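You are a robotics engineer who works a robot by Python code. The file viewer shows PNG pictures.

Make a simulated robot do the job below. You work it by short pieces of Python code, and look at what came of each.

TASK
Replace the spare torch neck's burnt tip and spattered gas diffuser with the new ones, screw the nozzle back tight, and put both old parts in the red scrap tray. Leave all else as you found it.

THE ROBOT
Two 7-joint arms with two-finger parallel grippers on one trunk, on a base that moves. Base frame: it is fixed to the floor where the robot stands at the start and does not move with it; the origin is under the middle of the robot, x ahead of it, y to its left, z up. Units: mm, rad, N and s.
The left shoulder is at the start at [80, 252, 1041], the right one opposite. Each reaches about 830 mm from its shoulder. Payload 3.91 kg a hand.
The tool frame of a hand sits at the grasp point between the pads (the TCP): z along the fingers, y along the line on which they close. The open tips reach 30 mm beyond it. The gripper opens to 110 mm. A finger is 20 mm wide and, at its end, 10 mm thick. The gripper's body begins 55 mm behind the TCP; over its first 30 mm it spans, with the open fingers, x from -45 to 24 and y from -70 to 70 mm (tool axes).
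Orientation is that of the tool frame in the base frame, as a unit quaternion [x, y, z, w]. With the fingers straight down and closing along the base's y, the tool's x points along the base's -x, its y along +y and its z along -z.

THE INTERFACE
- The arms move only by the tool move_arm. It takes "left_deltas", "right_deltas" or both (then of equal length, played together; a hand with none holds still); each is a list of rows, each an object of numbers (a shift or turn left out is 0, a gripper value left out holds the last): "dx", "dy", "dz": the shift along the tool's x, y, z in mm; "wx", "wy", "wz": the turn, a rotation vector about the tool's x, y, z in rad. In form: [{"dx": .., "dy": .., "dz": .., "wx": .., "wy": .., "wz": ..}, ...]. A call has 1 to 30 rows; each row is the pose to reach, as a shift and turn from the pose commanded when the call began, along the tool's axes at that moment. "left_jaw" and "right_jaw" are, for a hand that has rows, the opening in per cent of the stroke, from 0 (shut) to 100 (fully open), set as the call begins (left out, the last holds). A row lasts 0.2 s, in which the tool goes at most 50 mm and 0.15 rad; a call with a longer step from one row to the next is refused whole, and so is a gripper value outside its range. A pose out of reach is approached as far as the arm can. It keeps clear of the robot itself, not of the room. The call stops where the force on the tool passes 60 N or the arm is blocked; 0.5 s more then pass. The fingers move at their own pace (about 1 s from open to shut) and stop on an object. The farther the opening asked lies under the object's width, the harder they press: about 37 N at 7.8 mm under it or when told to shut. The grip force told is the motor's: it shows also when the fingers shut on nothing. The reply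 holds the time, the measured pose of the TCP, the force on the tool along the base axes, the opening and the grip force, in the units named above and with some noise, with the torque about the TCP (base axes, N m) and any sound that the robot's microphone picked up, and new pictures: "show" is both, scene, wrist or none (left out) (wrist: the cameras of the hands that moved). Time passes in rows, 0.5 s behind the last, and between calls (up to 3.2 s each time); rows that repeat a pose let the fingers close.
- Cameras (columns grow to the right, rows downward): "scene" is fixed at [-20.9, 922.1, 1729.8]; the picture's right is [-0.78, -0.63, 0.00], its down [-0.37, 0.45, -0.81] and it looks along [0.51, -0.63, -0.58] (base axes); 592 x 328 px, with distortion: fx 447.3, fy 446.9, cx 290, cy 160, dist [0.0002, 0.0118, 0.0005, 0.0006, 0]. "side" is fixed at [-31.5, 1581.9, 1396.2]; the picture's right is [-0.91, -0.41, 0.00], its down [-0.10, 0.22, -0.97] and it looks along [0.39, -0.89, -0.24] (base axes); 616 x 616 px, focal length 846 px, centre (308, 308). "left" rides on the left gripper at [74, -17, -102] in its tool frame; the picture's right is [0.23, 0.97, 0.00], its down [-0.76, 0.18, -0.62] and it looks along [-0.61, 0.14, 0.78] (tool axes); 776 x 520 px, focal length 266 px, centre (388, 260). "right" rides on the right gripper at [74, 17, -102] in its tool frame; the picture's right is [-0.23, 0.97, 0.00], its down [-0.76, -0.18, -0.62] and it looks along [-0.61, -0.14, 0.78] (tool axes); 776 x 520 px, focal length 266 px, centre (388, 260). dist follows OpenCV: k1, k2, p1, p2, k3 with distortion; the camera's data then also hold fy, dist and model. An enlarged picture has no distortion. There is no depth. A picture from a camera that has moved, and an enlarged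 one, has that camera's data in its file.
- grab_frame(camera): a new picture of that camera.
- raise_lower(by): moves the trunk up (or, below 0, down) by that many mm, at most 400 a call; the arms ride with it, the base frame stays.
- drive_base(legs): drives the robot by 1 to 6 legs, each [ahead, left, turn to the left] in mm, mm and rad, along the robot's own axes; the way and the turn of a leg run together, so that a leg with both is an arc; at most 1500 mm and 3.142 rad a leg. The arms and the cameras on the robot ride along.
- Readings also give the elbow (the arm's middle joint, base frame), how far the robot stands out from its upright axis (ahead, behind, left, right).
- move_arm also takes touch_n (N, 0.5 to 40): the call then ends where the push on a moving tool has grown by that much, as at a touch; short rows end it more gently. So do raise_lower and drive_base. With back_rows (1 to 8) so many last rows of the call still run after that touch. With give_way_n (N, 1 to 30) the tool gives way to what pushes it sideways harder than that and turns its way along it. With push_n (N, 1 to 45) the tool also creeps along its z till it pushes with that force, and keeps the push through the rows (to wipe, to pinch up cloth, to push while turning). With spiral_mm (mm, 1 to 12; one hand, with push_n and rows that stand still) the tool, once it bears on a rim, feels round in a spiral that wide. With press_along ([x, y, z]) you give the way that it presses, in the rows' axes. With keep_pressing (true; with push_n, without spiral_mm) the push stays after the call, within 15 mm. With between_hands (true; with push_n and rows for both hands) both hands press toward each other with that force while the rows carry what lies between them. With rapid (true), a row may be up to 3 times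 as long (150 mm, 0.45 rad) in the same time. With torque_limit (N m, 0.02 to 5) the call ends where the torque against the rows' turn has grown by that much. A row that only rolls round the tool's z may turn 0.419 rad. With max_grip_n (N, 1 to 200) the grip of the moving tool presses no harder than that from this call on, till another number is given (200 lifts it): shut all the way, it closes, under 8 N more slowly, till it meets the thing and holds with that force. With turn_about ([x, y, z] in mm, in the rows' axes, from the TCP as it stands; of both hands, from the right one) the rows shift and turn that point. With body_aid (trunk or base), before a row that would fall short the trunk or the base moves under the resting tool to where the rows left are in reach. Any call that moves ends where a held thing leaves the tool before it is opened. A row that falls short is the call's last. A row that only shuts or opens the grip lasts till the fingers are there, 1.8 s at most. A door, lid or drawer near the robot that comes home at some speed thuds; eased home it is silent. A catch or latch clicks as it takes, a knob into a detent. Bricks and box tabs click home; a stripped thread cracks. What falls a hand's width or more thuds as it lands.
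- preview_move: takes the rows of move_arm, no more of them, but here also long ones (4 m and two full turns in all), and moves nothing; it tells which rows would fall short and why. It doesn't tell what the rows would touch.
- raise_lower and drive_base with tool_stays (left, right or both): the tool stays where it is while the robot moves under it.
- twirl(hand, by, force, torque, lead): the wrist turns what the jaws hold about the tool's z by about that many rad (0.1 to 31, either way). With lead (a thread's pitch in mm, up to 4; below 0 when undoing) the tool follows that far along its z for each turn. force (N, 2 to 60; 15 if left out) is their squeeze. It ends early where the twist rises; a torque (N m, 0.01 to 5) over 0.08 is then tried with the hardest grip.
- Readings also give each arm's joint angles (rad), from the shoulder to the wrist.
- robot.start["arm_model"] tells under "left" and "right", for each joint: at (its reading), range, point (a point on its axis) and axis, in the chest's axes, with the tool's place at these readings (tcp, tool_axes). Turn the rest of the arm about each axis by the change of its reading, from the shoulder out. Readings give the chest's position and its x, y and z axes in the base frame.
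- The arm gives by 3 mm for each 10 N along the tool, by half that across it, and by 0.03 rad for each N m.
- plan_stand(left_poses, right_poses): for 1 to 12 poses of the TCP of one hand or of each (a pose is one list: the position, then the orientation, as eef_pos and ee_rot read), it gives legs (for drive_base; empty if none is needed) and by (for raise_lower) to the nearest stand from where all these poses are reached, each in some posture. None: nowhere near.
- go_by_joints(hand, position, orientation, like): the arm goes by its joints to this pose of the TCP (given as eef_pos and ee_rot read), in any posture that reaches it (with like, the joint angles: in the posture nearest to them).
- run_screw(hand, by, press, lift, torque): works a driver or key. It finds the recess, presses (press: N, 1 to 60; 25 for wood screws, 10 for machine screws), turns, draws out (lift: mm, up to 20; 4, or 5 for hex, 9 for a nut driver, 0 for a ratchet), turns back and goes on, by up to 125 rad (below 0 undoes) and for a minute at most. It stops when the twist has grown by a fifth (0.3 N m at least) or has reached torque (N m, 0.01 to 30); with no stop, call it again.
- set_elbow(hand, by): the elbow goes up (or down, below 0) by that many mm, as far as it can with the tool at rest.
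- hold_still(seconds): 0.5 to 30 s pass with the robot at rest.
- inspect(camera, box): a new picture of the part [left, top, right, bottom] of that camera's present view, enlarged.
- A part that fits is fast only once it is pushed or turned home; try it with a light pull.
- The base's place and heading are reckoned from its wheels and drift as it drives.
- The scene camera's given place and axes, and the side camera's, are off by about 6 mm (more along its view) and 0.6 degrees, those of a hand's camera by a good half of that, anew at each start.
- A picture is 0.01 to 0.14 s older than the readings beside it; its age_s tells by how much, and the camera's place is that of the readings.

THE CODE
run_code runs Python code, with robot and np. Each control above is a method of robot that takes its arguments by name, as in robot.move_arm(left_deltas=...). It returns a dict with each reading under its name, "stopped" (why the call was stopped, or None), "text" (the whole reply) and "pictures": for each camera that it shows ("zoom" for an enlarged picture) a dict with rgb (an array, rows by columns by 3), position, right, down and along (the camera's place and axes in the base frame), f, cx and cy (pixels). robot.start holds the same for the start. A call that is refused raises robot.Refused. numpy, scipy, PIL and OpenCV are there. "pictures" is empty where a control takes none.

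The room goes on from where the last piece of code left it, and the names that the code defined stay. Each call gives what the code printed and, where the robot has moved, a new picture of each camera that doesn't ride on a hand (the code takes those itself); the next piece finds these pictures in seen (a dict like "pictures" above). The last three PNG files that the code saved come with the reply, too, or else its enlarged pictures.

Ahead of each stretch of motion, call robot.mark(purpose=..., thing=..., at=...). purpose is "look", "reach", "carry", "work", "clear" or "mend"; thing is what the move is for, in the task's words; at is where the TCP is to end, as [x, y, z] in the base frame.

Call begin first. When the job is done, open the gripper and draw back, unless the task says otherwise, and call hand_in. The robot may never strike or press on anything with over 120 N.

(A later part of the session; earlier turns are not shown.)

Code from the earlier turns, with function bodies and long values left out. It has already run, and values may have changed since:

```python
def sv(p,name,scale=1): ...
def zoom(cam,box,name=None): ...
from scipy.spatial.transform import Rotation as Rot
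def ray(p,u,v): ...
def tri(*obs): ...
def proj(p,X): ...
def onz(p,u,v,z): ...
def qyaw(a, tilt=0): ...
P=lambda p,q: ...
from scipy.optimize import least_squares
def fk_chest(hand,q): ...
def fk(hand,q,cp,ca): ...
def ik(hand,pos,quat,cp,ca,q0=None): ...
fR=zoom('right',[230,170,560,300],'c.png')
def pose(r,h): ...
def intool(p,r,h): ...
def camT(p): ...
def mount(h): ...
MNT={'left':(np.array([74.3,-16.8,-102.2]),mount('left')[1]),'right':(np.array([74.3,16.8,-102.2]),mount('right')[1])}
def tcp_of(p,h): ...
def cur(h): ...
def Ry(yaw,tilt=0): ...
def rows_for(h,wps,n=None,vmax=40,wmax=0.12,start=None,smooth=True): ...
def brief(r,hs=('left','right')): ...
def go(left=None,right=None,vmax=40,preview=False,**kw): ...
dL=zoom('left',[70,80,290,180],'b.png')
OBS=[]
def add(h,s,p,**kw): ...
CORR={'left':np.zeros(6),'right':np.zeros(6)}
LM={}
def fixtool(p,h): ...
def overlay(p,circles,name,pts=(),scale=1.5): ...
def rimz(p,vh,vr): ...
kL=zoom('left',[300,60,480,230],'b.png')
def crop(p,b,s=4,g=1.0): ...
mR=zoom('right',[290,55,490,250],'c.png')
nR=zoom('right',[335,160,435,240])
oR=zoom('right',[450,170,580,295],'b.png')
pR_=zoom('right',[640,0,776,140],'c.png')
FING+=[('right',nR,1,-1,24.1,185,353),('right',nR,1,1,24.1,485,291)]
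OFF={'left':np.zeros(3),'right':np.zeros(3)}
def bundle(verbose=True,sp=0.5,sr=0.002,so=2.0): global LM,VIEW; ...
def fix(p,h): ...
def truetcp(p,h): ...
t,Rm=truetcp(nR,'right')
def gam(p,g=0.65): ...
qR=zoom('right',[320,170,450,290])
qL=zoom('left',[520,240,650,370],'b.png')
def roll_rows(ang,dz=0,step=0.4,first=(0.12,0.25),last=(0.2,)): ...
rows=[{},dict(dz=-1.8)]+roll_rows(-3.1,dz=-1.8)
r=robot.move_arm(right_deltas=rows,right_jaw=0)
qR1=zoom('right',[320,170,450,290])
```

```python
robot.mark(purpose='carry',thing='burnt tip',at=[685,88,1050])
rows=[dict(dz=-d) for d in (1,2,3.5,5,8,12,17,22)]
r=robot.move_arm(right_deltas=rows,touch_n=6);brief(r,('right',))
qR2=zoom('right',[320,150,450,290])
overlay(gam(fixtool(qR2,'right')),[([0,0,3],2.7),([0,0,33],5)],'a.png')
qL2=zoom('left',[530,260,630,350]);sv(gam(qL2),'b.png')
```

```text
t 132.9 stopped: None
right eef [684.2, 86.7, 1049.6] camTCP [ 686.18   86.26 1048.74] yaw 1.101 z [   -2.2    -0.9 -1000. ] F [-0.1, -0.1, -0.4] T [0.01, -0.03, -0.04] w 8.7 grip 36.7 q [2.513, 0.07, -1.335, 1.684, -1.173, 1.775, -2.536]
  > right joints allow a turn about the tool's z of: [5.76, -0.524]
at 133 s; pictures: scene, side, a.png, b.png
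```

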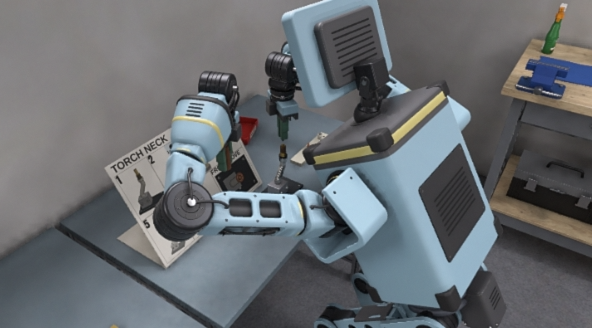

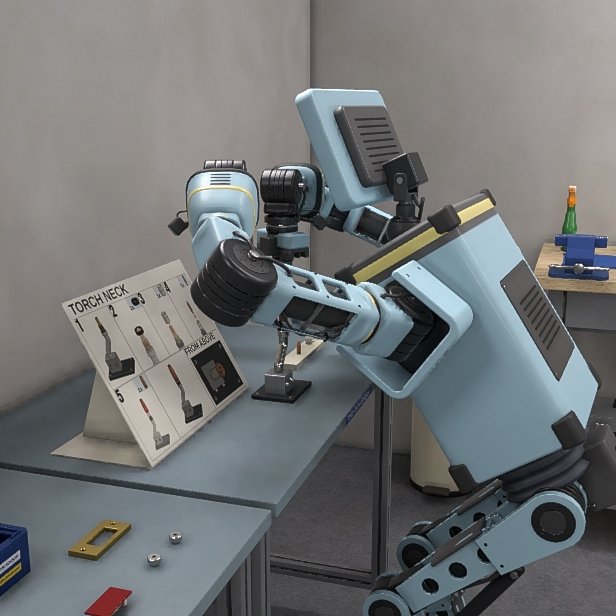

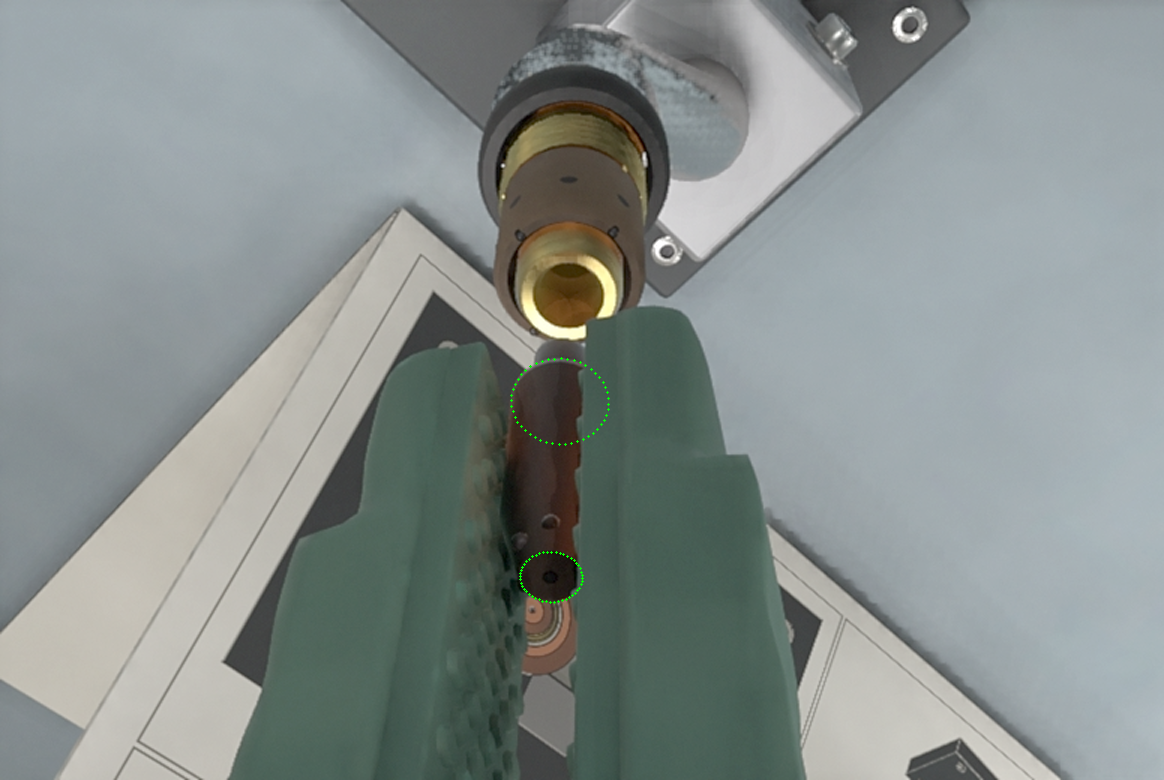

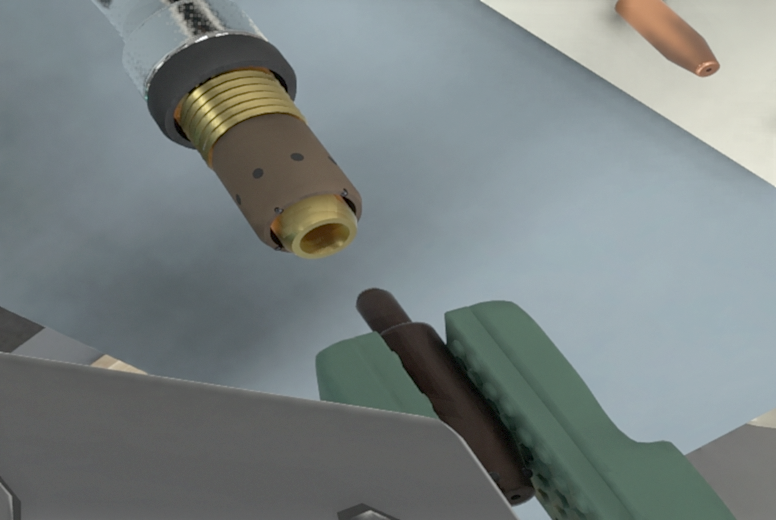

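```python
a=tri((fix(fR,'right'),521,277),(fix(pR_,'right'),422,210));b=tri((fix(fR,'right'),377,362),(fix(pR_,'right'),712,484));print(a,b)
zr=(a[0][2]+b[0][2])/2
TC=np.array([onz(fix(fR,'right'),*uv,zr) for uv in [(521,277),(377,362),(443,424),(578,354)]]);print(TC,TC.mean(0))
print('table',tri((fix(oR,'right'),170,123),(fix(dL,'left'),725,241)), tri((fix(fR,'right'),513,261),(fix(pR_,'right'),335,208)))
cpN=np.array(r['chest position']);caN=np.array(r['chest axes'])
for yaw in (0,0.4):
  for t in (0,0.2,0.4):
    s=ik('right',np.array([1000,-115,868]),qyaw(yaw,t),cpN,caN,r['right_joint angles']);print(yaw,t,s[0],round(s[1],1),round(s[2],2),s[3])
```

```text
(array([942.26, -16.8 , 856.47]), array([0.67, 0.67])) (array([1008.98, -146.27,  850.92]), array([0.37, 0.37]))
[[ 943.45  -16.45  853.7 ]
 [1007.02 -145.8   853.7 ]
 [1097.89 -101.17  853.7 ]
 [1034.88   25.73  853.7 ]] [1020.81  -59.42  853.7 ]
table (array([716.76, -44.69, 819.25]), array([0.09, 0.09])) (array([944.94, -18.24, 827.06]), array([0.41, 0.41]))
0 0 [ 2.22  0.17 -1.7   0.71 -1.44  1.55 -2.61] 0.0 0.39 [ 720.31 -245.56 1061.16]
0 0.2 [ 2.22  0.33 -1.66  1.05 -1.62  1.39 -2.4 ] 0.0 0.6 [ 712.48 -296.24 1060.71]
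0 0.4 [ 2.2   0.43 -1.65  1.29 -1.82  1.27 -2.22] 0.0 0.74 [ 703.44 -328.46 1055.68]
0.4 0 [ 2.18  0.18 -1.57  0.71 -1.56  1.59 -3.  ] 0.3 0.0 [ 720.64 -246.81 1050.55]
0.4 0.2 [ 2.2   0.35 -1.62  1.05 -1.58  1.37 -2.84] 0.0 0.17 [ 710.73 -304.36 1055.36]
0.4 0.4 [ 2.2   0.48 -1.65  1.28 -1.68  1.16 -2.7 ] 0.0 0.3 [ 697.55 -344.4  1054.7 ]
at 133 s; pictures: none, as the robot has not moved
```

```python
WR=[([735,-10,1050],Ry(0.75,0.0)),([930,-85,960],Ry(0.1,0.25)),([1003,-82,900],Ry(0,0.3)),([1008,-82,869],Ry(0,0.3))]
go(right=WR,preview=True)
robot.mark(purpose='carry',thing='burnt tip',at=[1008,-82,869])
r=go(right=WR);print(r['right_elbow'])
Rx=robot.grab_frame(camera='right')['pictures']['right']; sv(Rx,'a.png',1.5)
z=zoom('scene',[215,95,275,155],'b.png')
sL=zoom('left',[520,250,600,320]);sv(gam(sL),'c.png')
```

```text
14 every row is in reach
t 136.1 stopped: None
right eef [1006.2, -80.6, 868.2] camTCP [1007.88  -79.59  868.25] yaw -0.002 z [ 294.4    2.6 -955.7] F [0.6, 0.9, -1.0] T [0.04, -0.02, 0.0] w 8.7 grip 37.2 q [2.185, 0.283, -1.609, 1.08, -1.745, 1.354, -2.311]
  > right joints allow a turn about the tool's z of: [5.411, -0.698]
[718.3, -282.5, 1052.9]
at 136 s; pictures: scene, side, a.png, b.png, c.png
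```

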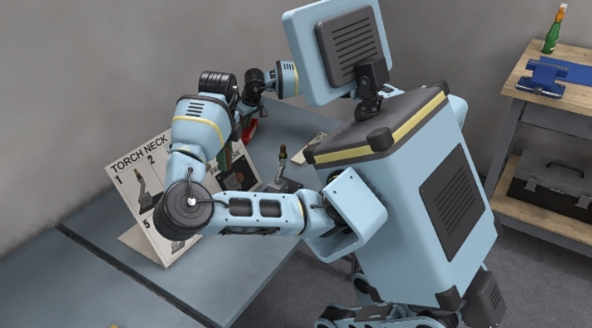

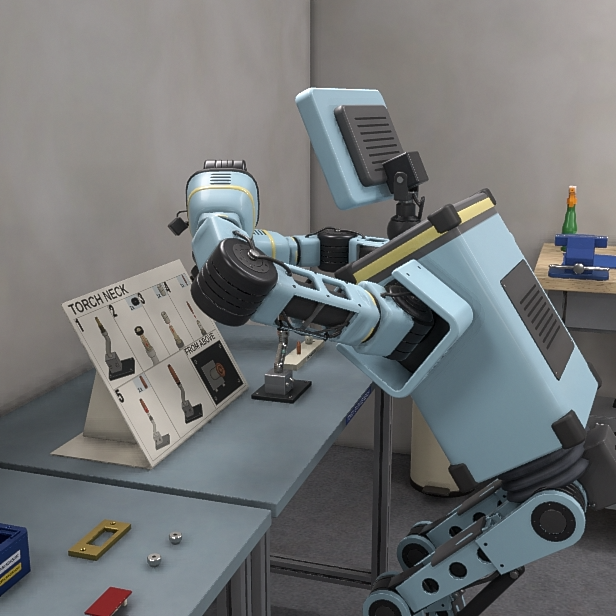

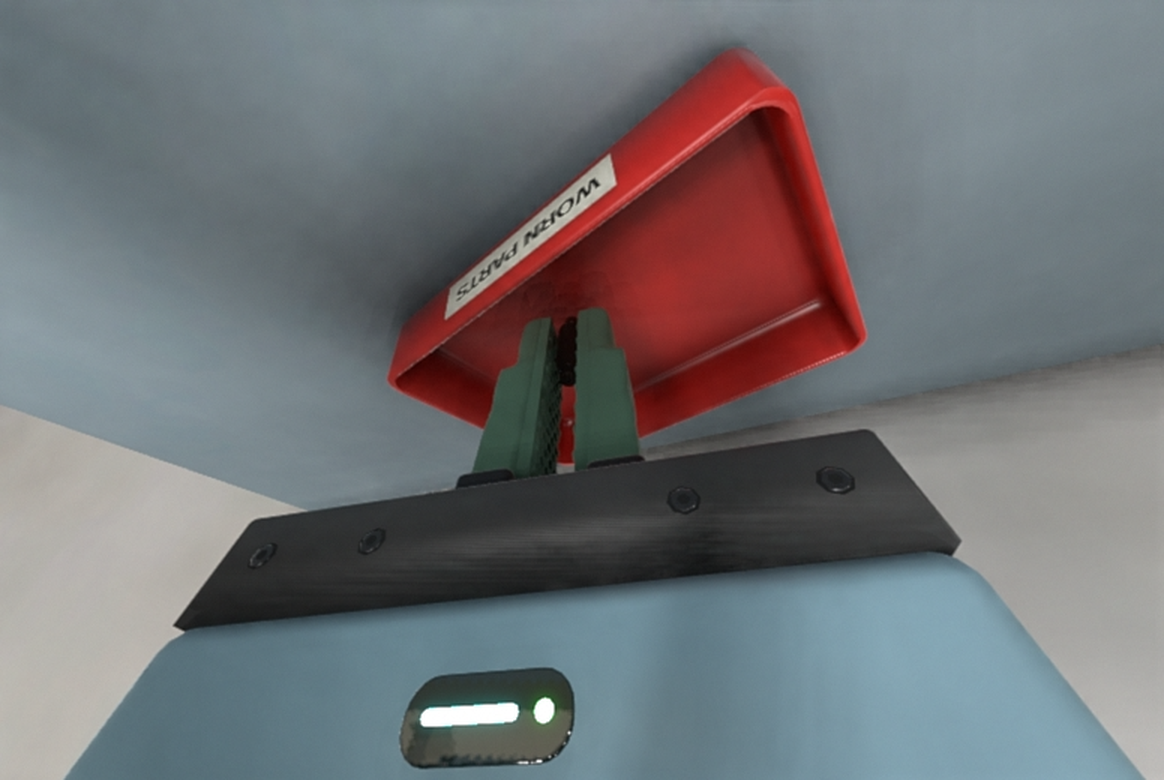

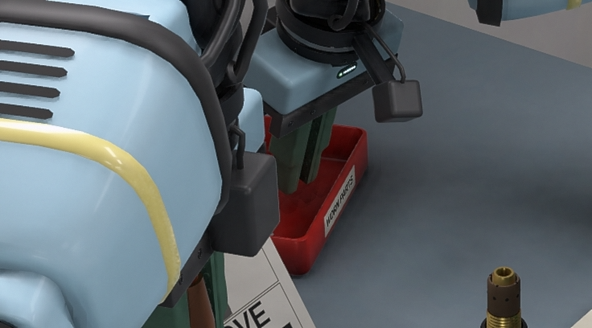

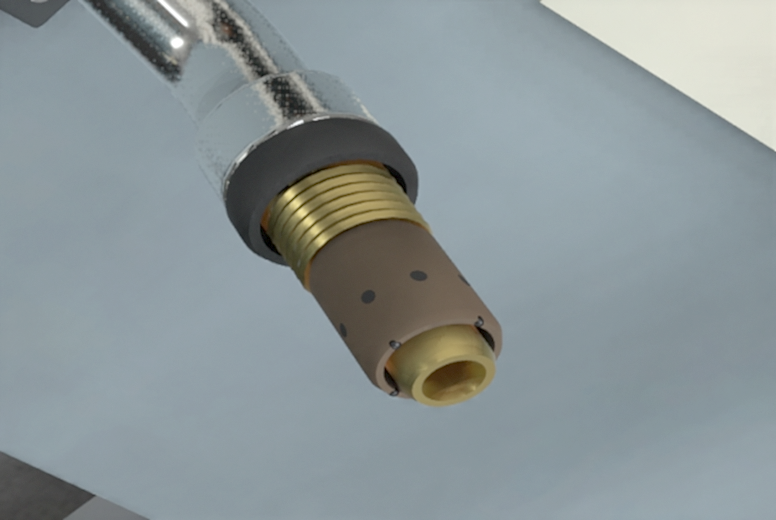

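```python
robot.mark(purpose='clear',thing='burnt tip',at=[1008,-82,869])
r=robot.move_arm(right_deltas=[{}],right_jaw=28);brief(r,('right',))
Rx=robot.grab_frame(camera='right')['pictures']['right']; sv(Rx,'a.png',1.5)
WR=[([995,-82,915],Ry(0,0.3)),([900,-70,1000],Ry(0,0.2)),([720,30,1055],Ry(0,0.0)),([684.5,87.3,1040],Ry(0,0))]
robot.mark(purpose='reach',thing='spattered gas diffuser',at=[685,88,1040])
r=go(right=WR);print(r['right_elbow'])
tR=zoom('right',[290,70,490,260],'b.png')
tR2=zoom('right',[335,155,435,235]);sv(gam(tR2),'c.png')
```

```text
t 136.7 stopped: None
right eef [1005.9, -80.8, 868.8] camTCP [1006.17  -79.86  868.34] yaw -0.002 z [ 294.3    2.7 -955.7] F [0.2, -0.6, -0.6] T [0.01, -0.01, 0.0] w 30.5 grip 0.0 q [2.185, 0.284, -1.609, 1.086, -1.745, 1.354, -2.309]
  > right joints allow a turn about the tool's z of: [5.411, -0.698]
t 141.1 stopped: None
right eef [681.9, 87.0, 1041.1] camTCP [ 683.38   87.71 1041.18] yaw -0.004 z [    5.3     0.8 -1000. ] F [0.5, -0.4, -0.2] T [0.03, 0.02, 0.0] w 30.5 grip 0.0 q [2.552, 0.086, -1.391, 1.712, -1.148, 1.712, -1.438]
  > right joints allow a turn about the tool's z of: [4.712, -1.571]
[692.1, -217.3, 1174.9]
at 141 s; pictures: scene, side, a.png, b.png, c.png
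```

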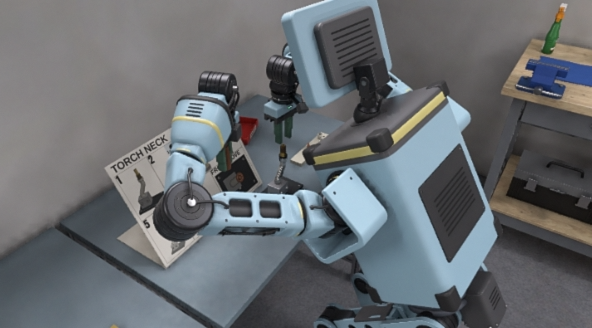

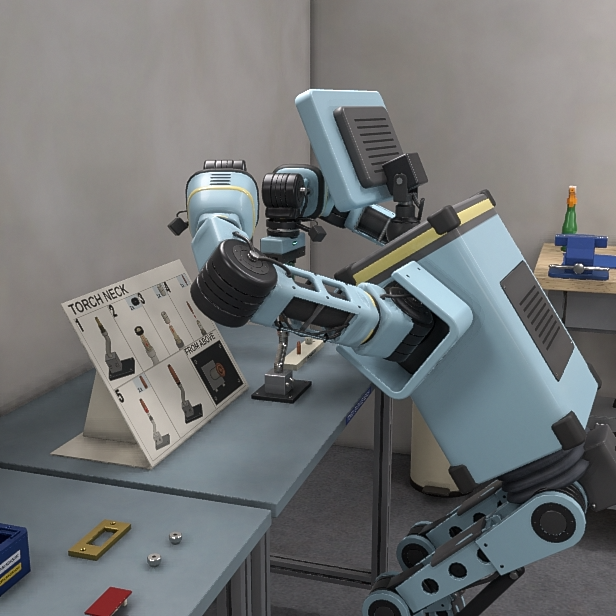

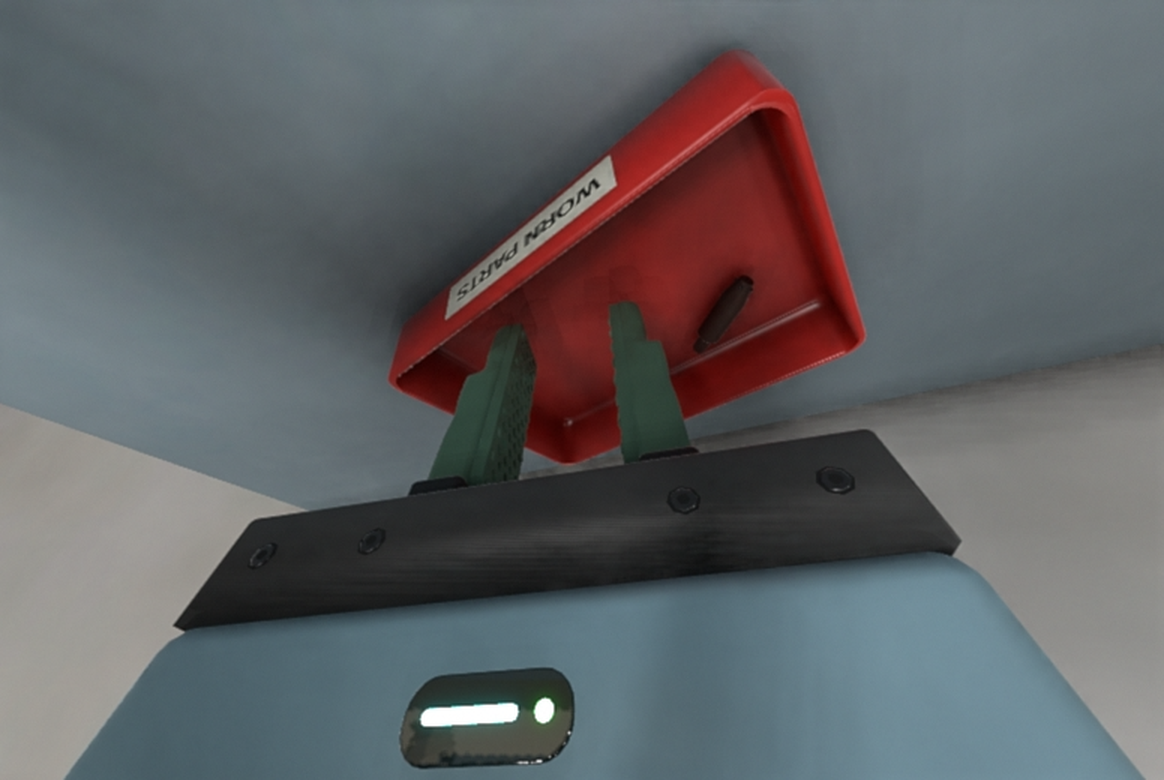

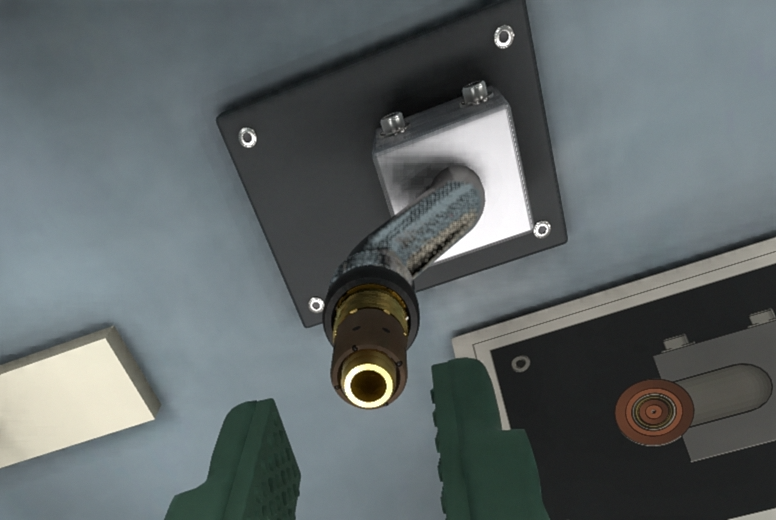

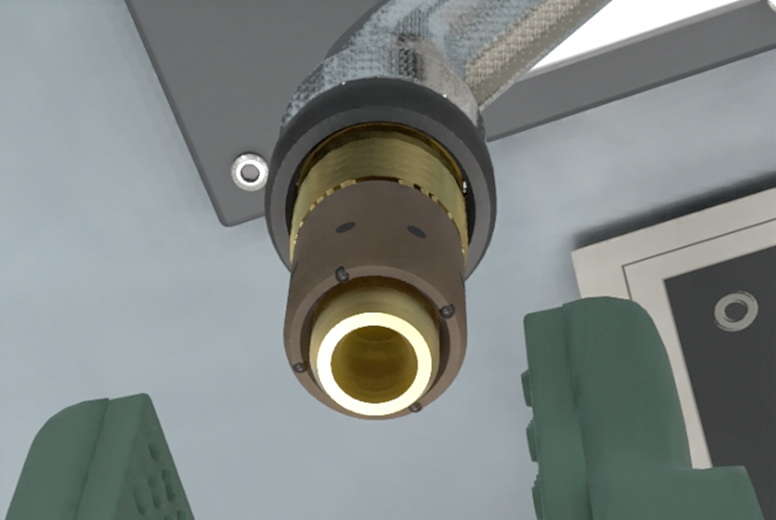

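```python
add('right',1,tR,sNR=(247.5,137.5),sNL=(504,36.5),sFL=(542,229.5),bNL=(106,337),bFL=(155,420))
add('right',1,tR2,stem=(374.5,364),sFR=(249.5,172.5),pR=(736,311))
add('right',1,qR2,stem=(569.5/1.5,295/1.5),sNL=(909.5/1.5,24/1.5),sFL=(666.5/1.5,250.5/1.5))
add('left',1,qL2,stem=(325,239),ntip=(709,68))
add('left',1,qL,sFR=(100,34),ndif=(702,183),bNR=(655,220),bFR=(756,161),bNL=(371,41))
print(qL['position'],qL2['position'],sL['position'])
bundle(sp=0.7)
t,Rm=truetcp(tR2,'right');print(t,Rm[:,2]*1000,Rm.T@(LM['stem']-t))
```

```text
[ 743.3  365.3 1181.6] [ 743.3  365.2 1181.6] [ 743.3  365.1 1181.7]
cost 27667.972034037255 n 190
left [-0.92  4.61  0.81] [18.83  8.89 10.72]
right [ 3.31 -0.51  0.69] [ 14.05  11.14 -20.39]
drift [ 3.1  -1.31] -1.9018128090686564 finger [-0.09  0.01] off [-2.14  2.8   3.31] [0.49 0.53 0.55]
bFL [757.3  -35.83 832.75] [0.46 0.51 0.79]
bFR [ 785.06 -247.62  830.85] [0.65 0.95 0.92]
bNL [715.06 -42.29 831.08] [0.44 0.51 0.77]
bNR [ 741.19 -254.66  828.94] [0.62 0.96 0.93]
hole [ 760.26 -230.85  830.06] [0.72 0.93 1.29]
ndif [ 762.38 -208.77  850.72] [0.59 0.83 0.84]
ntip [ 745.91 -119.17  862.03] [0.5  0.63 0.74]
otip [ 679.93   91.28 1026.97] [0.33 0.32 0.44]
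pL [740.33 250.56 851.7 ] [0.61 0.98 1.47]
pR [755.83 139.96 846.8 ] [0.42 0.39 0.79]
rim [ 679.59   91.26 1028.5 ] [0.33 0.33 0.46]
sFL [704.86 155.18 832.85] [0.37 0.37 0.78]
sFR [715.59  56.34 832.08] [0.38 0.39 0.74]
sNL [635.42 146.44 833.93] [0.37 0.37 0.78]
sNR [647.67  47.18 832.2 ] [0.38 0.4  0.74]
stem [681.2   91.42 992.27] [0.4  0.43 0.57]
left [ 296.9  205.1 1216. ] [0.64 0.87 1.49] [ 0.8  -6.33  5.16]
left [ 601.9  240.3 1216.1] [-5.7  -3.27  1.68] [ 6.51 -4.66 21.91]
left [ 611.4   68.8 1174.2] [-2.8   2.59  0.9 ] [-3.05 -6.27 24.07]
left [ 611.8   71.2 1093.9] [-3.71  2.9   2.13] [1.62 5.45 8.03]
left [ 686.8   11.4 1100.6] [-4.31  3.62  0.39] [11.1   6.   15.01]
left [ 743.3  365.2 1181.6] [-3.92  1.39  0.18] [-0.12  2.38 -4.11]
left [ 743.3  365.3 1181.6] [ 26.3  -11.32  -7.09] [  2.49 -71.62 -88.91]
left [ 760.   108.6 1096.5] [-6.24  2.88 -0.08] [ 6.55 18.81 29.43]
right [ 339.7 -109.5 1264.4] [-0.62 -0.88  1.64] [-2.88 -2.77 -3.35]
right [ 608.6  104.7 1143. ] [-1.15  0.65 -1.7 ] [-4.67  8.05  6.9 ]
right [ 637.8   27.7 1151.1] [-1.42  0.21  0.24] [7.13 9.43 3.17]
right [ 638.8 -147.7 1213.5] [ 1.46 -1.63  0.78] [-3.79 -2.6   7.6 ]
right [ 647.   -75.4 1263.6] [3.25 1.01 2.58] [-5.55  4.91  8.75]
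right [ 730.   147.9 1168.1] [-1.78  0.99 -3.14] [-2.05 11.11 10.05]
big [('left', 'sNR', [-2.2, 0.4]), ('left', 'sFL', [3.3, 1.2]), ('right', 'bNL', [-2.7, 0.6]), ('right', 'bFL', [2.6, -1.0]), ('right', 'bNR', [-3.1, -1.0]), ('left', 'otip', [-2.2, -1.9]), ('left', 'sFR', [-0.1, -6.0]), ('left', 'bNL', [0.5, 12.6]), ('right', 'sFR', [2.9, -9.6]), ('right', 'bNL', [-2.8, 7.2]), ('left', 'sFR', [4.5, -8.7]), ('left', 'ndif', [-0.1, 2.7]), ('left', 'bNL', [-2.5, 5.4]), ('left', 'bFR', [-2.9, 2.8]), ('left', 'bNR', [2.6, -0.1]), ('right', 'bNL', [-7.2, 10.0]), ('right', 'sNR', [2.4, 3.2]), ('right', 'sFR', [5.7, -11.3]), ('left', 'sFR', [-5.7, 13.8]), ('left', 'sNR', [-3.0, 3.6]), ('left', 'bNL', [6.3, -11.4]), ('left', 'pL', [2.1, -0.7]), ('left', 'bFR', [1.0, 2.1]), ('left', 'bNR', [-3.1, -1.2]), ('right', 'sFR', [-9.5, 3.8]), ('right', 'bNL', [5.4, -5.0]), ('left', 'sFR', [6.6, 2.0]), ('left', 'sNR', [-5.2, -4.1]), ('left', 'pR', [-1.0, 3.4]), ('right', 'sNR', [0.1, -2.2]), ('right', 'bNL', [1.3, 7.4]), ('right', 'sFR', [-0.1, -8.8]), ('right', 'sFL', [2.6, -0.5]), ('left', 'stem', [-2.3, 1.3]), ('left', 'sFR', [79.3, -70.4]), ('left', 'ndif', [-9.0, 6.0]), ('left', 'bNR', [7.2, 6.6]), ('left', 'bFR', [-5.5, -6.6]), ('left', 'bNL', [-64.0, 59.2])]
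fing [ 0.29  1.48 -0.5   3.2  -2.46 -1.01 -2.83  0.12 -1.52  0.32 -1.54 -0.44 -0.69  0.06 -1.38 -5.63 -3.01 -4.31  0.62  5.94 -1.37  4.37  0.37 -1.37
 -2.04 -0.38  3.56  0.77  0.29 -1.72  2.62  0.55]
[ 679.41   91.19 1042.29] [  -2.72   -3.9  -999.99] [-1.93  0.42 50.01]
at 141 s; pictures: none, as the robot has not moved
```

```python
qL['position']=qL2['position']
OBS[:]=[(o[0],o[1],o[2],'sNR',o[4],o[5]) if (o[2] is qL and o[3]=='sFR') else o for o in OBS]
bundle(sp=0.7)
t,Rm=truetcp(tR2,'right');print(t,Rm[:,2]*1000,Rm.T@(LM['stem']-t))
```

```text
cost 93.23331262763017 n 190
left [0.04 1.27 1.49] [-2.7   2.34  4.81]
right [ 4.72 -1.87  1.34] [ 5.68  0.18 -6.78]
drift [3.85 1.33] -1.4412126271835675 finger [-0.12 -0.22] off [ 0.25  1.05 -0.4 ] [0.5  0.53 0.55]
bFL [760.6  -39.16 833.57] [0.47 0.51 0.79]
bFR [ 781.89 -247.82  833.42] [0.66 0.93 0.92]
bNL [716.74 -43.56 833.33] [0.44 0.5  0.76]
bNR [ 738.25 -252.41  833.51] [0.62 0.94 0.93]
hole [ 757.81 -230.45  833.32] [0.72 0.91 1.28]
ndif [ 760.17 -208.9   853.36] [0.59 0.82 0.84]
ntip [ 746.85 -121.15  863.08] [0.51 0.62 0.75]
otip [ 685.07   88.74 1022.34] [0.34 0.33 0.45]
pL [752.99 250.14 844.43] [0.66 1.   1.5 ]
pR [764.43 135.88 844.93] [0.44 0.4  0.79]
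rim [ 684.63   88.64 1024.01] [0.34 0.33 0.46]
sFL [713.89 152.16 830.48] [0.38 0.38 0.79]
sFR [724.    52.57 830.71] [0.4  0.4  0.77]
sNL [644.06 145.02 830.57] [0.38 0.38 0.78]
sNR [654.27  45.36 830.53] [0.39 0.4  0.74]
stem [685.12  88.6  991.97] [0.4  0.44 0.55]
left [ 296.9  205.1 1216. ] [-0.01  0.01  0.05] [ 0.14 -0.04 -0.18]
left [ 601.9  240.3 1216.1] [-0.38 -0.    0.1 ] [-0.75 -0.55  0.83]
left [ 611.4   68.8 1174.2] [ 0.58  0.58 -0.22] [ 2.55 -0.43  0.64]
left [ 611.8   71.2 1093.9] [-0.26  0.27  0.17] [0.72 0.08 0.91]
left [ 686.8   11.4 1100.6] [-0.23  0.11  0.06] [-0.01  0.39 -0.06]
left [ 743.3  365.2 1181.6] [ 0.07 -0.7  -0.47] [-1.19 -0.48 -1.51]
left [ 760.   108.6 1096.5] [ 0.19 -0.39  0.36] [ 0.22 -0.77 -1.3 ]
right [ 339.7 -109.5 1264.4] [ 0.04 -0.    0.18] [-0.1  -0.96  0.05]
right [ 608.6  104.7 1143. ] [-0.15 -0.63  0.12] [-0.8   0.77  1.64]
right [ 637.8   27.7 1151.1] [-0.38  0.98  0.34] [1.12 0.99 0.46]
right [ 638.8 -147.7 1213.5] [ 0.02 -0.63 -0.65] [-0.49  0.52  0.34]
right [ 647.   -75.4 1263.6] [-0.43  0.02  0.83] [-1.03  0.2   1.06]
right [ 730.   147.9 1168.1] [ 0.92  0.39 -0.87] [ 0.86 -0.83 -1.34]
big [('right', 'bNL', [-0.7, 2.2]), ('left', 'sNR', [2.5, -0.1])]
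fing [-0.09  0.08 -0.08  1.13  0.71 -0.14 -0.86  0.05 -0.25 -0.29 -0.18 -0.32  0.01 -0.67 -0.39 -0.42 -0.21 -0.53 -0.18  0.71 -0.25 -0.61  0.28  0.32
 -0.14  0.42  0.83  0.18  0.2  -0.18 -0.15  0.12]
[ 683.44   88.17 1040.86] [   4.56   -0.03 -999.99] [-1.46  0.43 48.9 ]
at 141 s; pictures: none, as the robot has not moved
```

```python
robot.mark(purpose='reach',thing='spattered gas diffuser',at=[685,88,1001])
rows=[dict(dx=-1.45*min(1,s*1.6),dy=0.4*min(1,s*1.6),dz=39.5*s,wy=0.004*s) for s in (0.25,0.6,0.88,1.0)]
r=robot.move_arm(right_deltas=rows,right_jaw=25);brief(r,('right',))
uR=zoom('right',[320,170,450,290])
overlay(gam(fixtool(uR,'right')),[([0,0,9.4],5),([0,0,13.8],8.6),([0,0,33.6],9)],'a.png')
uL=zoom('left',[520,250,620,340]);sv(gam(uL),'b.png')
```

```text
t 142.3 stopped: None
right eef [686.6, 86.3, 1002.4] camTCP [ 686.61   88.59 1002.01] yaw -0.004 z [   -2.2    -4.  -1000. ] F [-0.4, 0.1, -0.6] T [0.04, 0.01, -0.06] w 27.5 grip 0.0 q [2.496, 0.093, -1.452, 1.761, -1.203, 1.651, -1.428]
  > right joints allow a turn about the tool's z of: [4.712, -1.571]
at 142 s; pictures: scene, side, a.png, b.png
```

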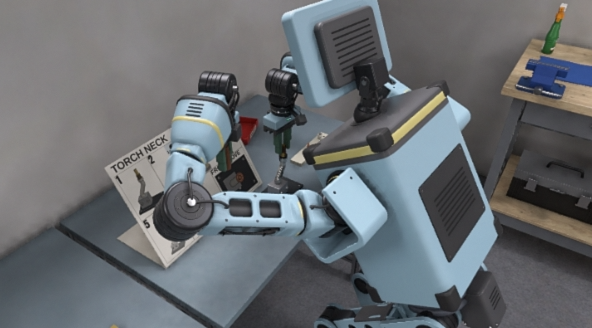

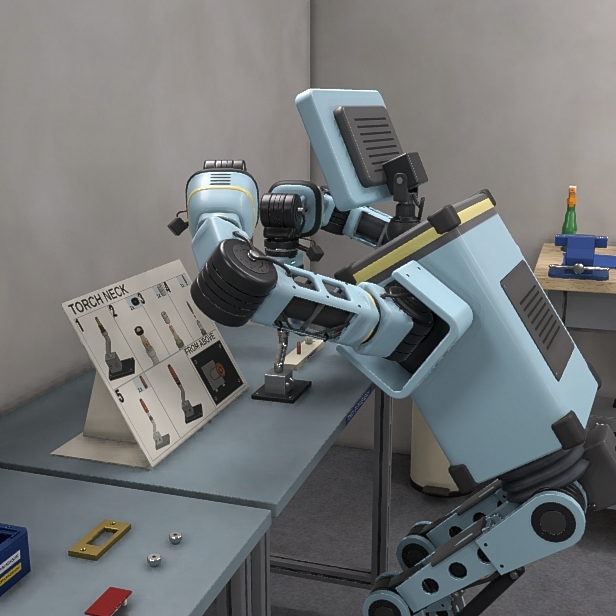

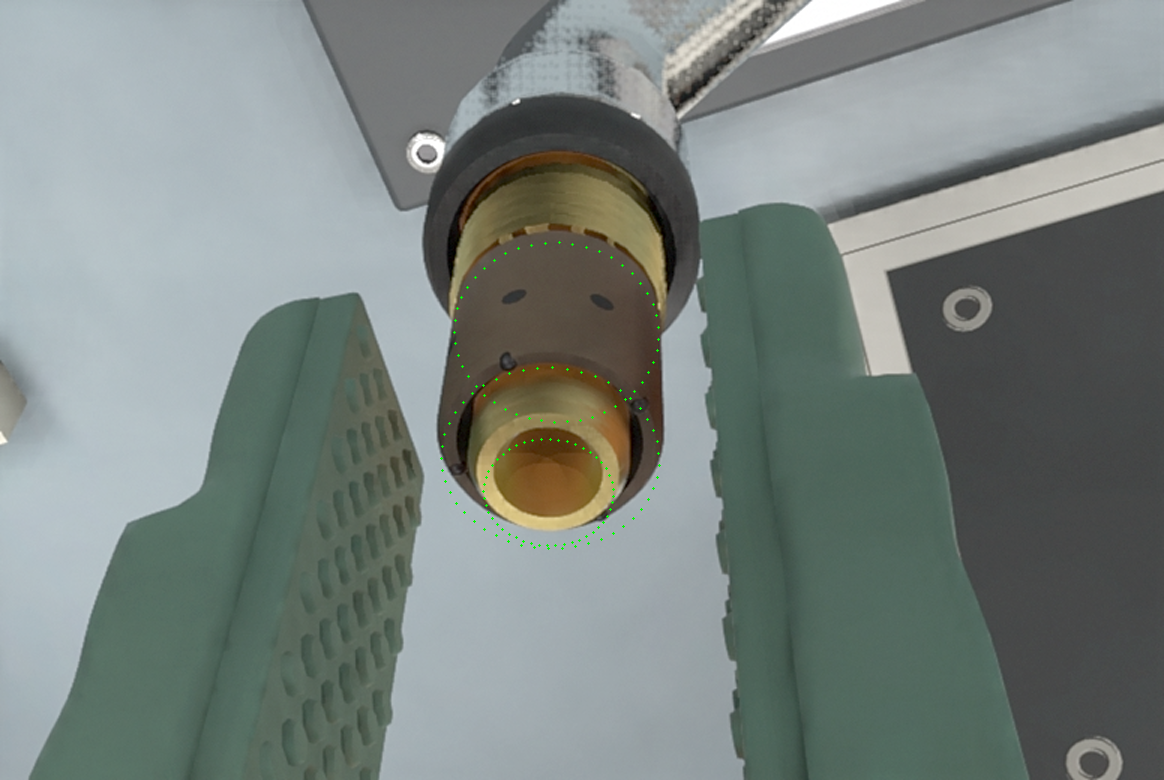

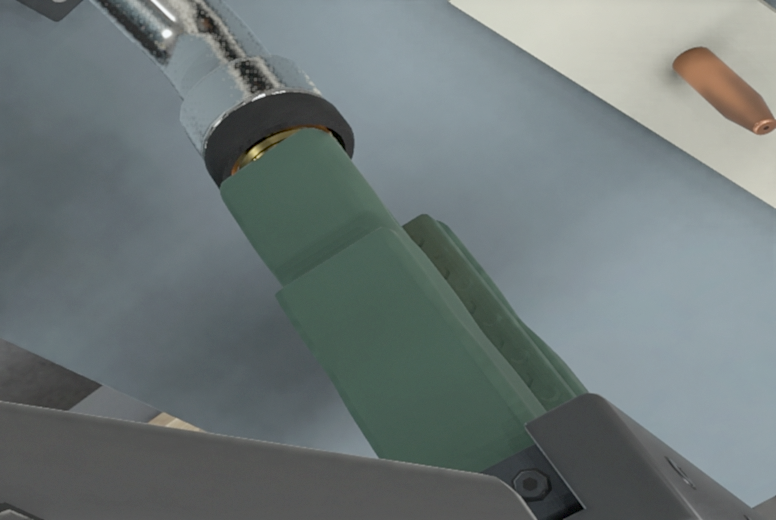

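```python
r=robot.move_arm(right_deltas=[{}],right_jaw=0,max_grip_n=18);brief(r,('right',))
uR1=zoom('right',[320,170,450,290])
robot.mark(purpose='carry',thing='spattered gas diffuser',at=[685,88,1040])
rows=[dict(dz=-d) for d in (1.5,4,8,13,18,23,28,33,38)]
r=robot.move_arm(right_deltas=rows,touch_n=10);brief(r,('right',))
uR2=zoom('right',[320,150,450,290]);sv(gam(uR2),'a.png',1.5)
uL=zoom('left',[520,250,620,340]);sv(gam(uL),'b.png')
```

```text
t 143.4 stopped: None
right eef [686.7, 86.4, 1002.3] camTCP [ 686.69   88.69 1002.  ] yaw -0.004 z [   -2.3    -3.9 -1000. ] F [0.6, -0.1, 1.7] T [0.01, 0.02, 0.03] w 17.4 grip 16.1 q [2.496, 0.093, -1.452, 1.761, -1.203, 1.651, -1.429]
  > right joints allow a turn about the tool's z of: [4.712, -1.571]
t 145.6 stopped: None
right eef [686.0, 86.0, 1039.0] camTCP [ 688.03   85.4  1039.36] yaw -0.001 z [   -1.5    -4.1 -1000. ] F [0.3, -0.4, 0.3] T [0.0, -0.02, 0.0] w 17.4 grip 16.0 q [2.545, 0.087, -1.396, 1.703, -1.148, 1.716, -1.45]
  > right joints allow a turn about the tool's z of: [4.712, -1.571]
at 146 s; pictures: scene, side, a.png, b.png
```

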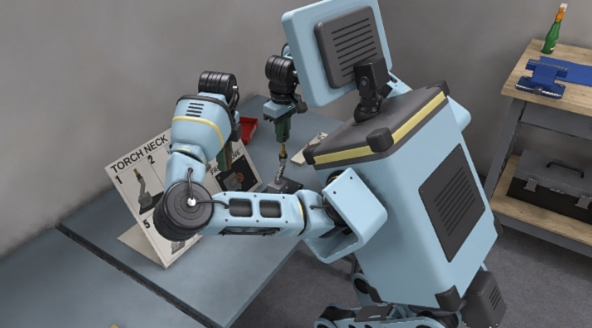

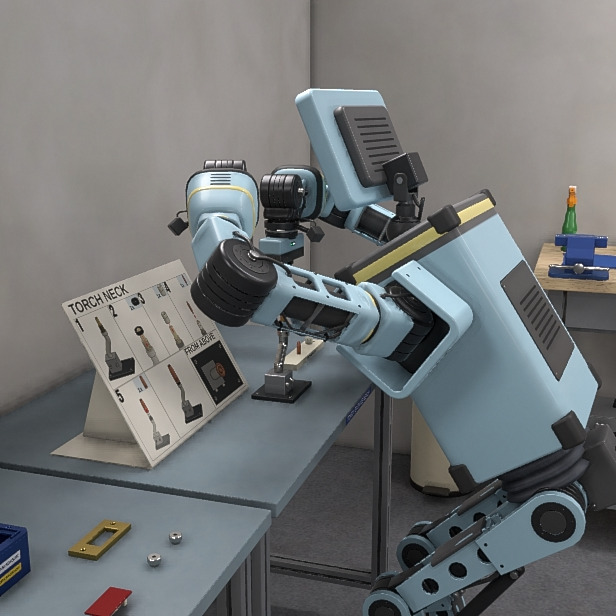

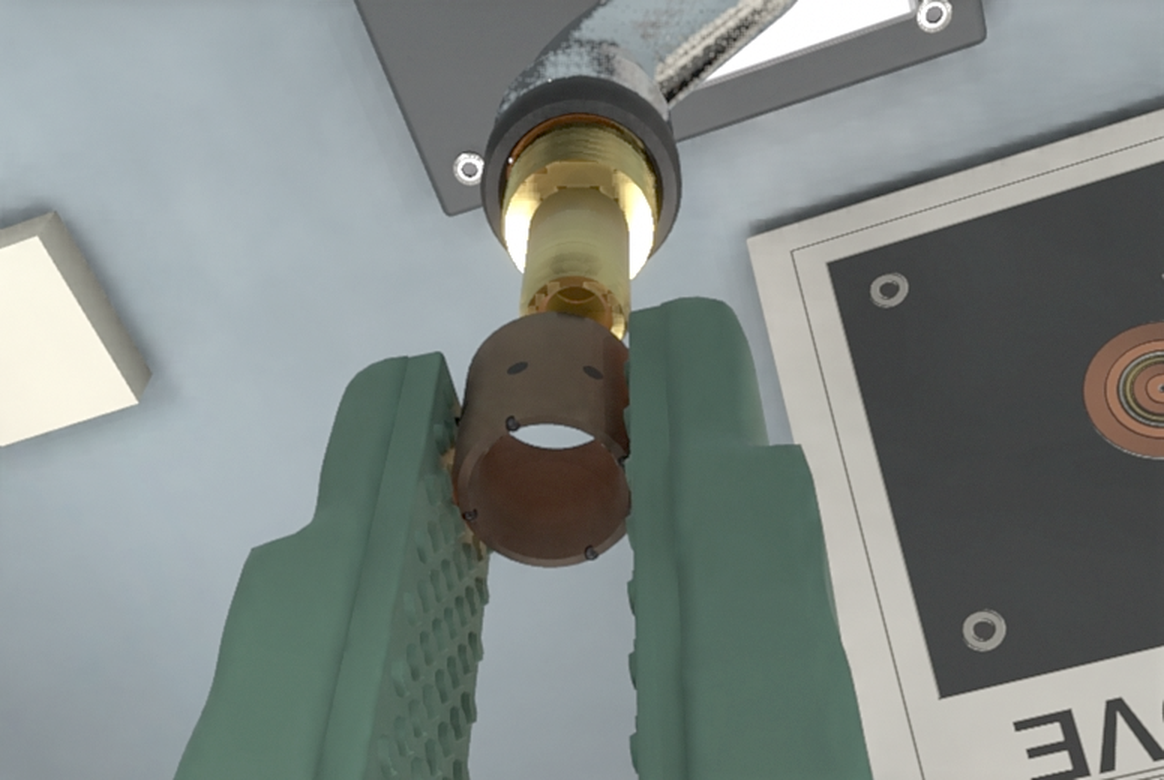

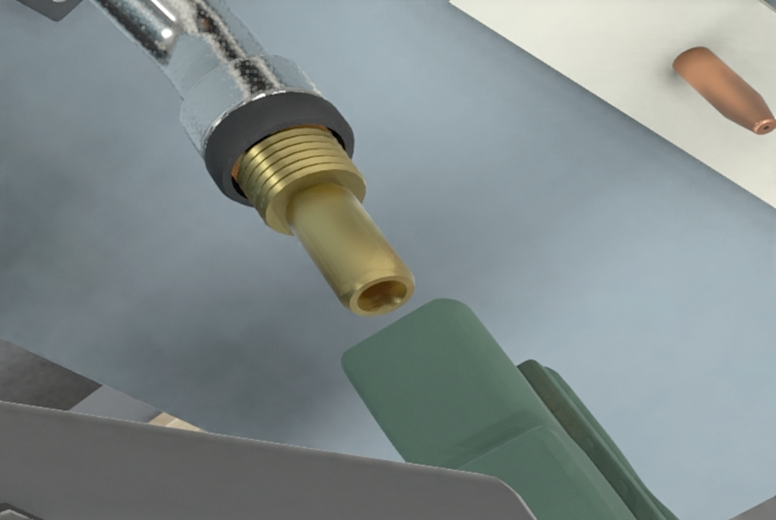

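```python
WR=[([735,-10,1042],Ry(0,0.0)),([930,-88,960],Ry(0,0.2)),([1006,-86,897],Ry(0,0.25)),([1010,-86,861],Ry(0,0.25))]
robot.mark(purpose='carry',thing='spattered gas diffuser',at=[1010,-86,861])
r=go(right=WR)
Rx=robot.grab_frame(camera='right')['pictures']['right']; sv(Rx,'a.png',1.5)
vL=zoom('left',[520,250,600,320]);sv(gam(vL),'c.png')
```

```text
t 148.6 stopped: None
right eef [1006.0, -85.4, 858.5] camTCP [1008.21  -84.63  858.69] yaw 0.002 z [ 246.4   -1.6 -969.2] F [-0.3, 0.5, -0.6] T [0.01, 0.01, -0.01] w 17.4 grip 16.0 q [2.176, 0.264, -1.609, 1.018, -1.707, 1.377, -2.363]
  > right joints allow a turn about the tool's z of: [5.411, -0.524]
at 149 s; pictures: scene, side, a.png, c.png
```

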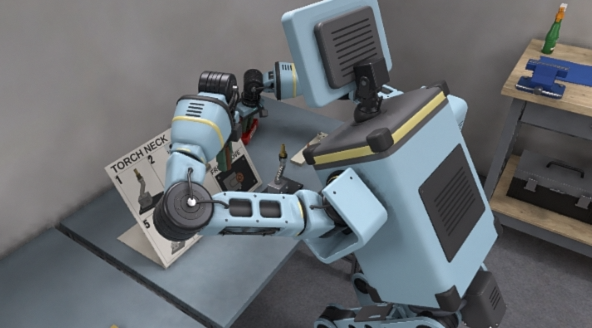

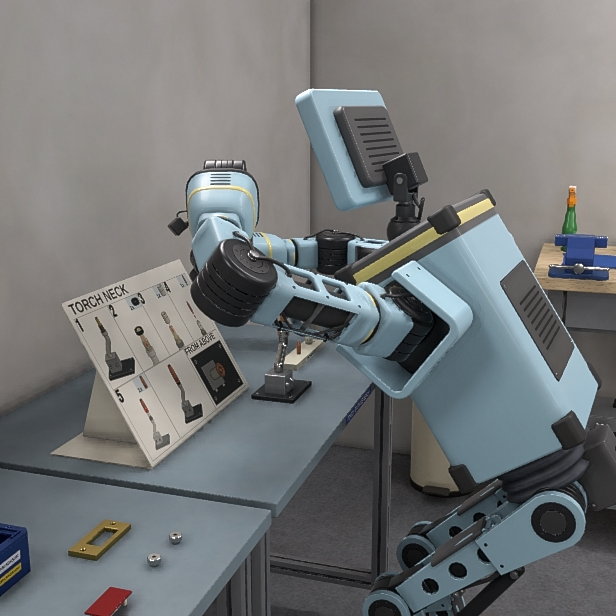

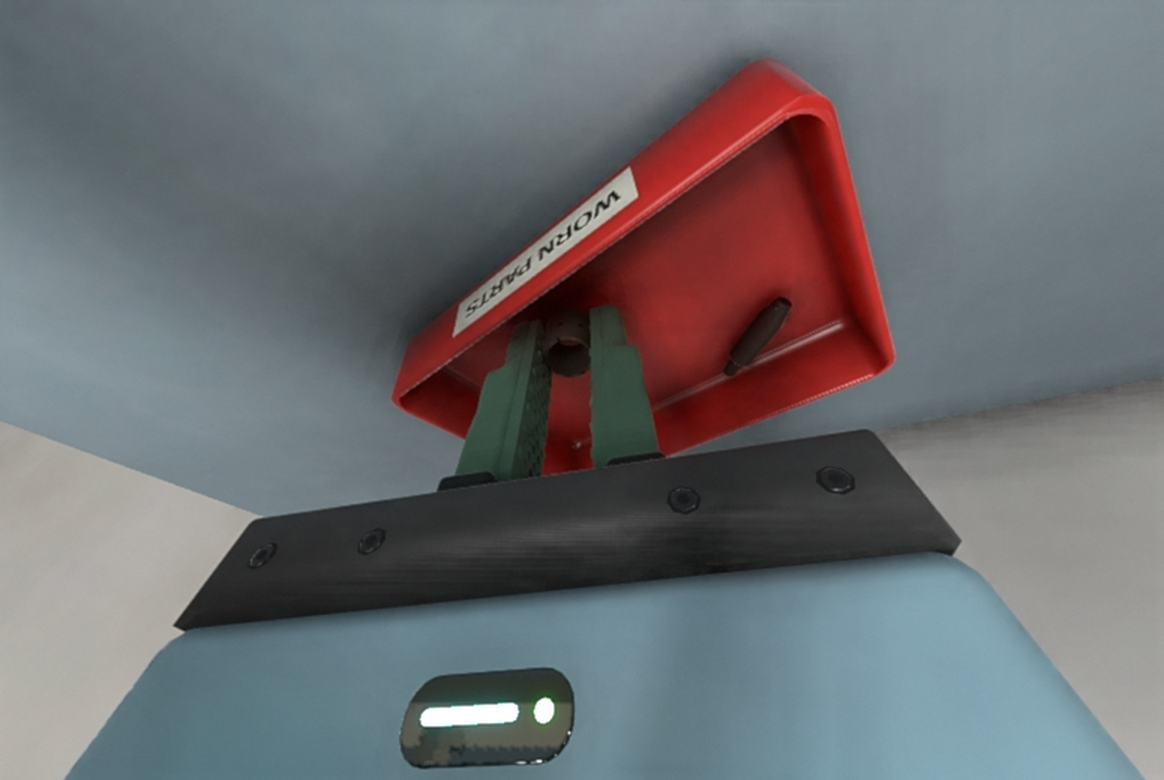

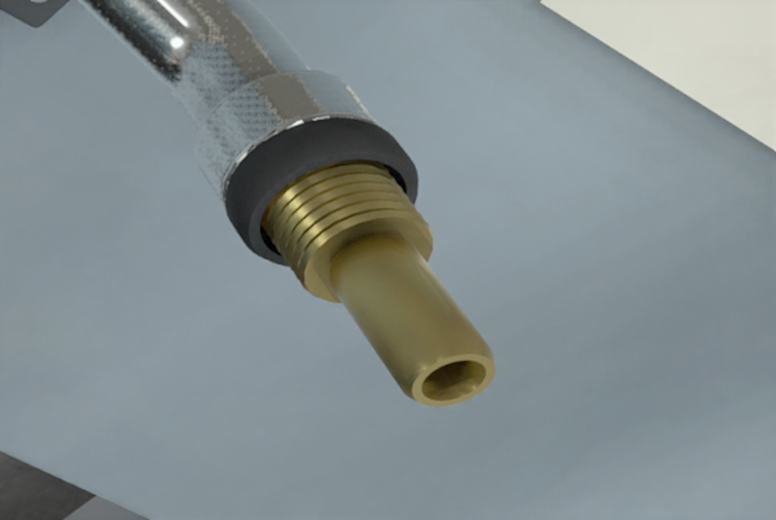

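```python
robot.mark(purpose='clear',thing='spattered gas diffuser',at=[1008,-85,859])
r=robot.move_arm(right_deltas=[{}],right_jaw=29);brief(r,('right',))
Rx=robot.grab_frame(camera='right')['pictures']['right']; sv(Rx,'a.png',1.5)
WR=[([994,-86,915],Ry(0,0.25)),([860,-170,935],Ry(0,0.08)),([772,-207,925],Ry(0,0.0)),([759.9,-210,902],Ry(0,0))]
robot.mark(purpose='reach',thing='new gas diffuser',at=[760,-209,902])
r=go(right=WR);print(r['right_elbow'])
wR=zoom('right',[320,130,620,260],'b.png')
wR2=zoom('right',[335,155,435,235],'c.png')
```

```text
t 149.1 stopped: None
right eef [1006.1, -82.9, 859.6] camTCP [1006.02  -83.23  857.83] yaw 0.002 z [ 245.2    0.5 -969.5] F [-0.8, 0.8, 0.0] T [0.03, 0.0, -0.01] w 32.1 grip 0.0 q [2.176, 0.264, -1.609, 1.021, -1.709, 1.377, -2.36]
  > right joints allow a turn about the tool's z of: [5.411, -0.524]
t 151.5 stopped: None
right eef [760.1, -208.6, 904.9] camTCP [ 761.1  -209.29  903.99] yaw 0.001 z [    8.7     3.4 -1000. ] F [-0.2, -0.4, 0.3] T [0.0, -0.01, 0.0] w 32.1 grip 0.0 q [2.26, 0.965, -1.546, 2.086, -1.463, 1.634, -2.011]
  > right joints allow a turn about the tool's z of: [5.061, -0.873]
[600.0, -477.3, 1070.1]
at 152 s; pictures: scene, side, a.png, b.png, c.png
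```

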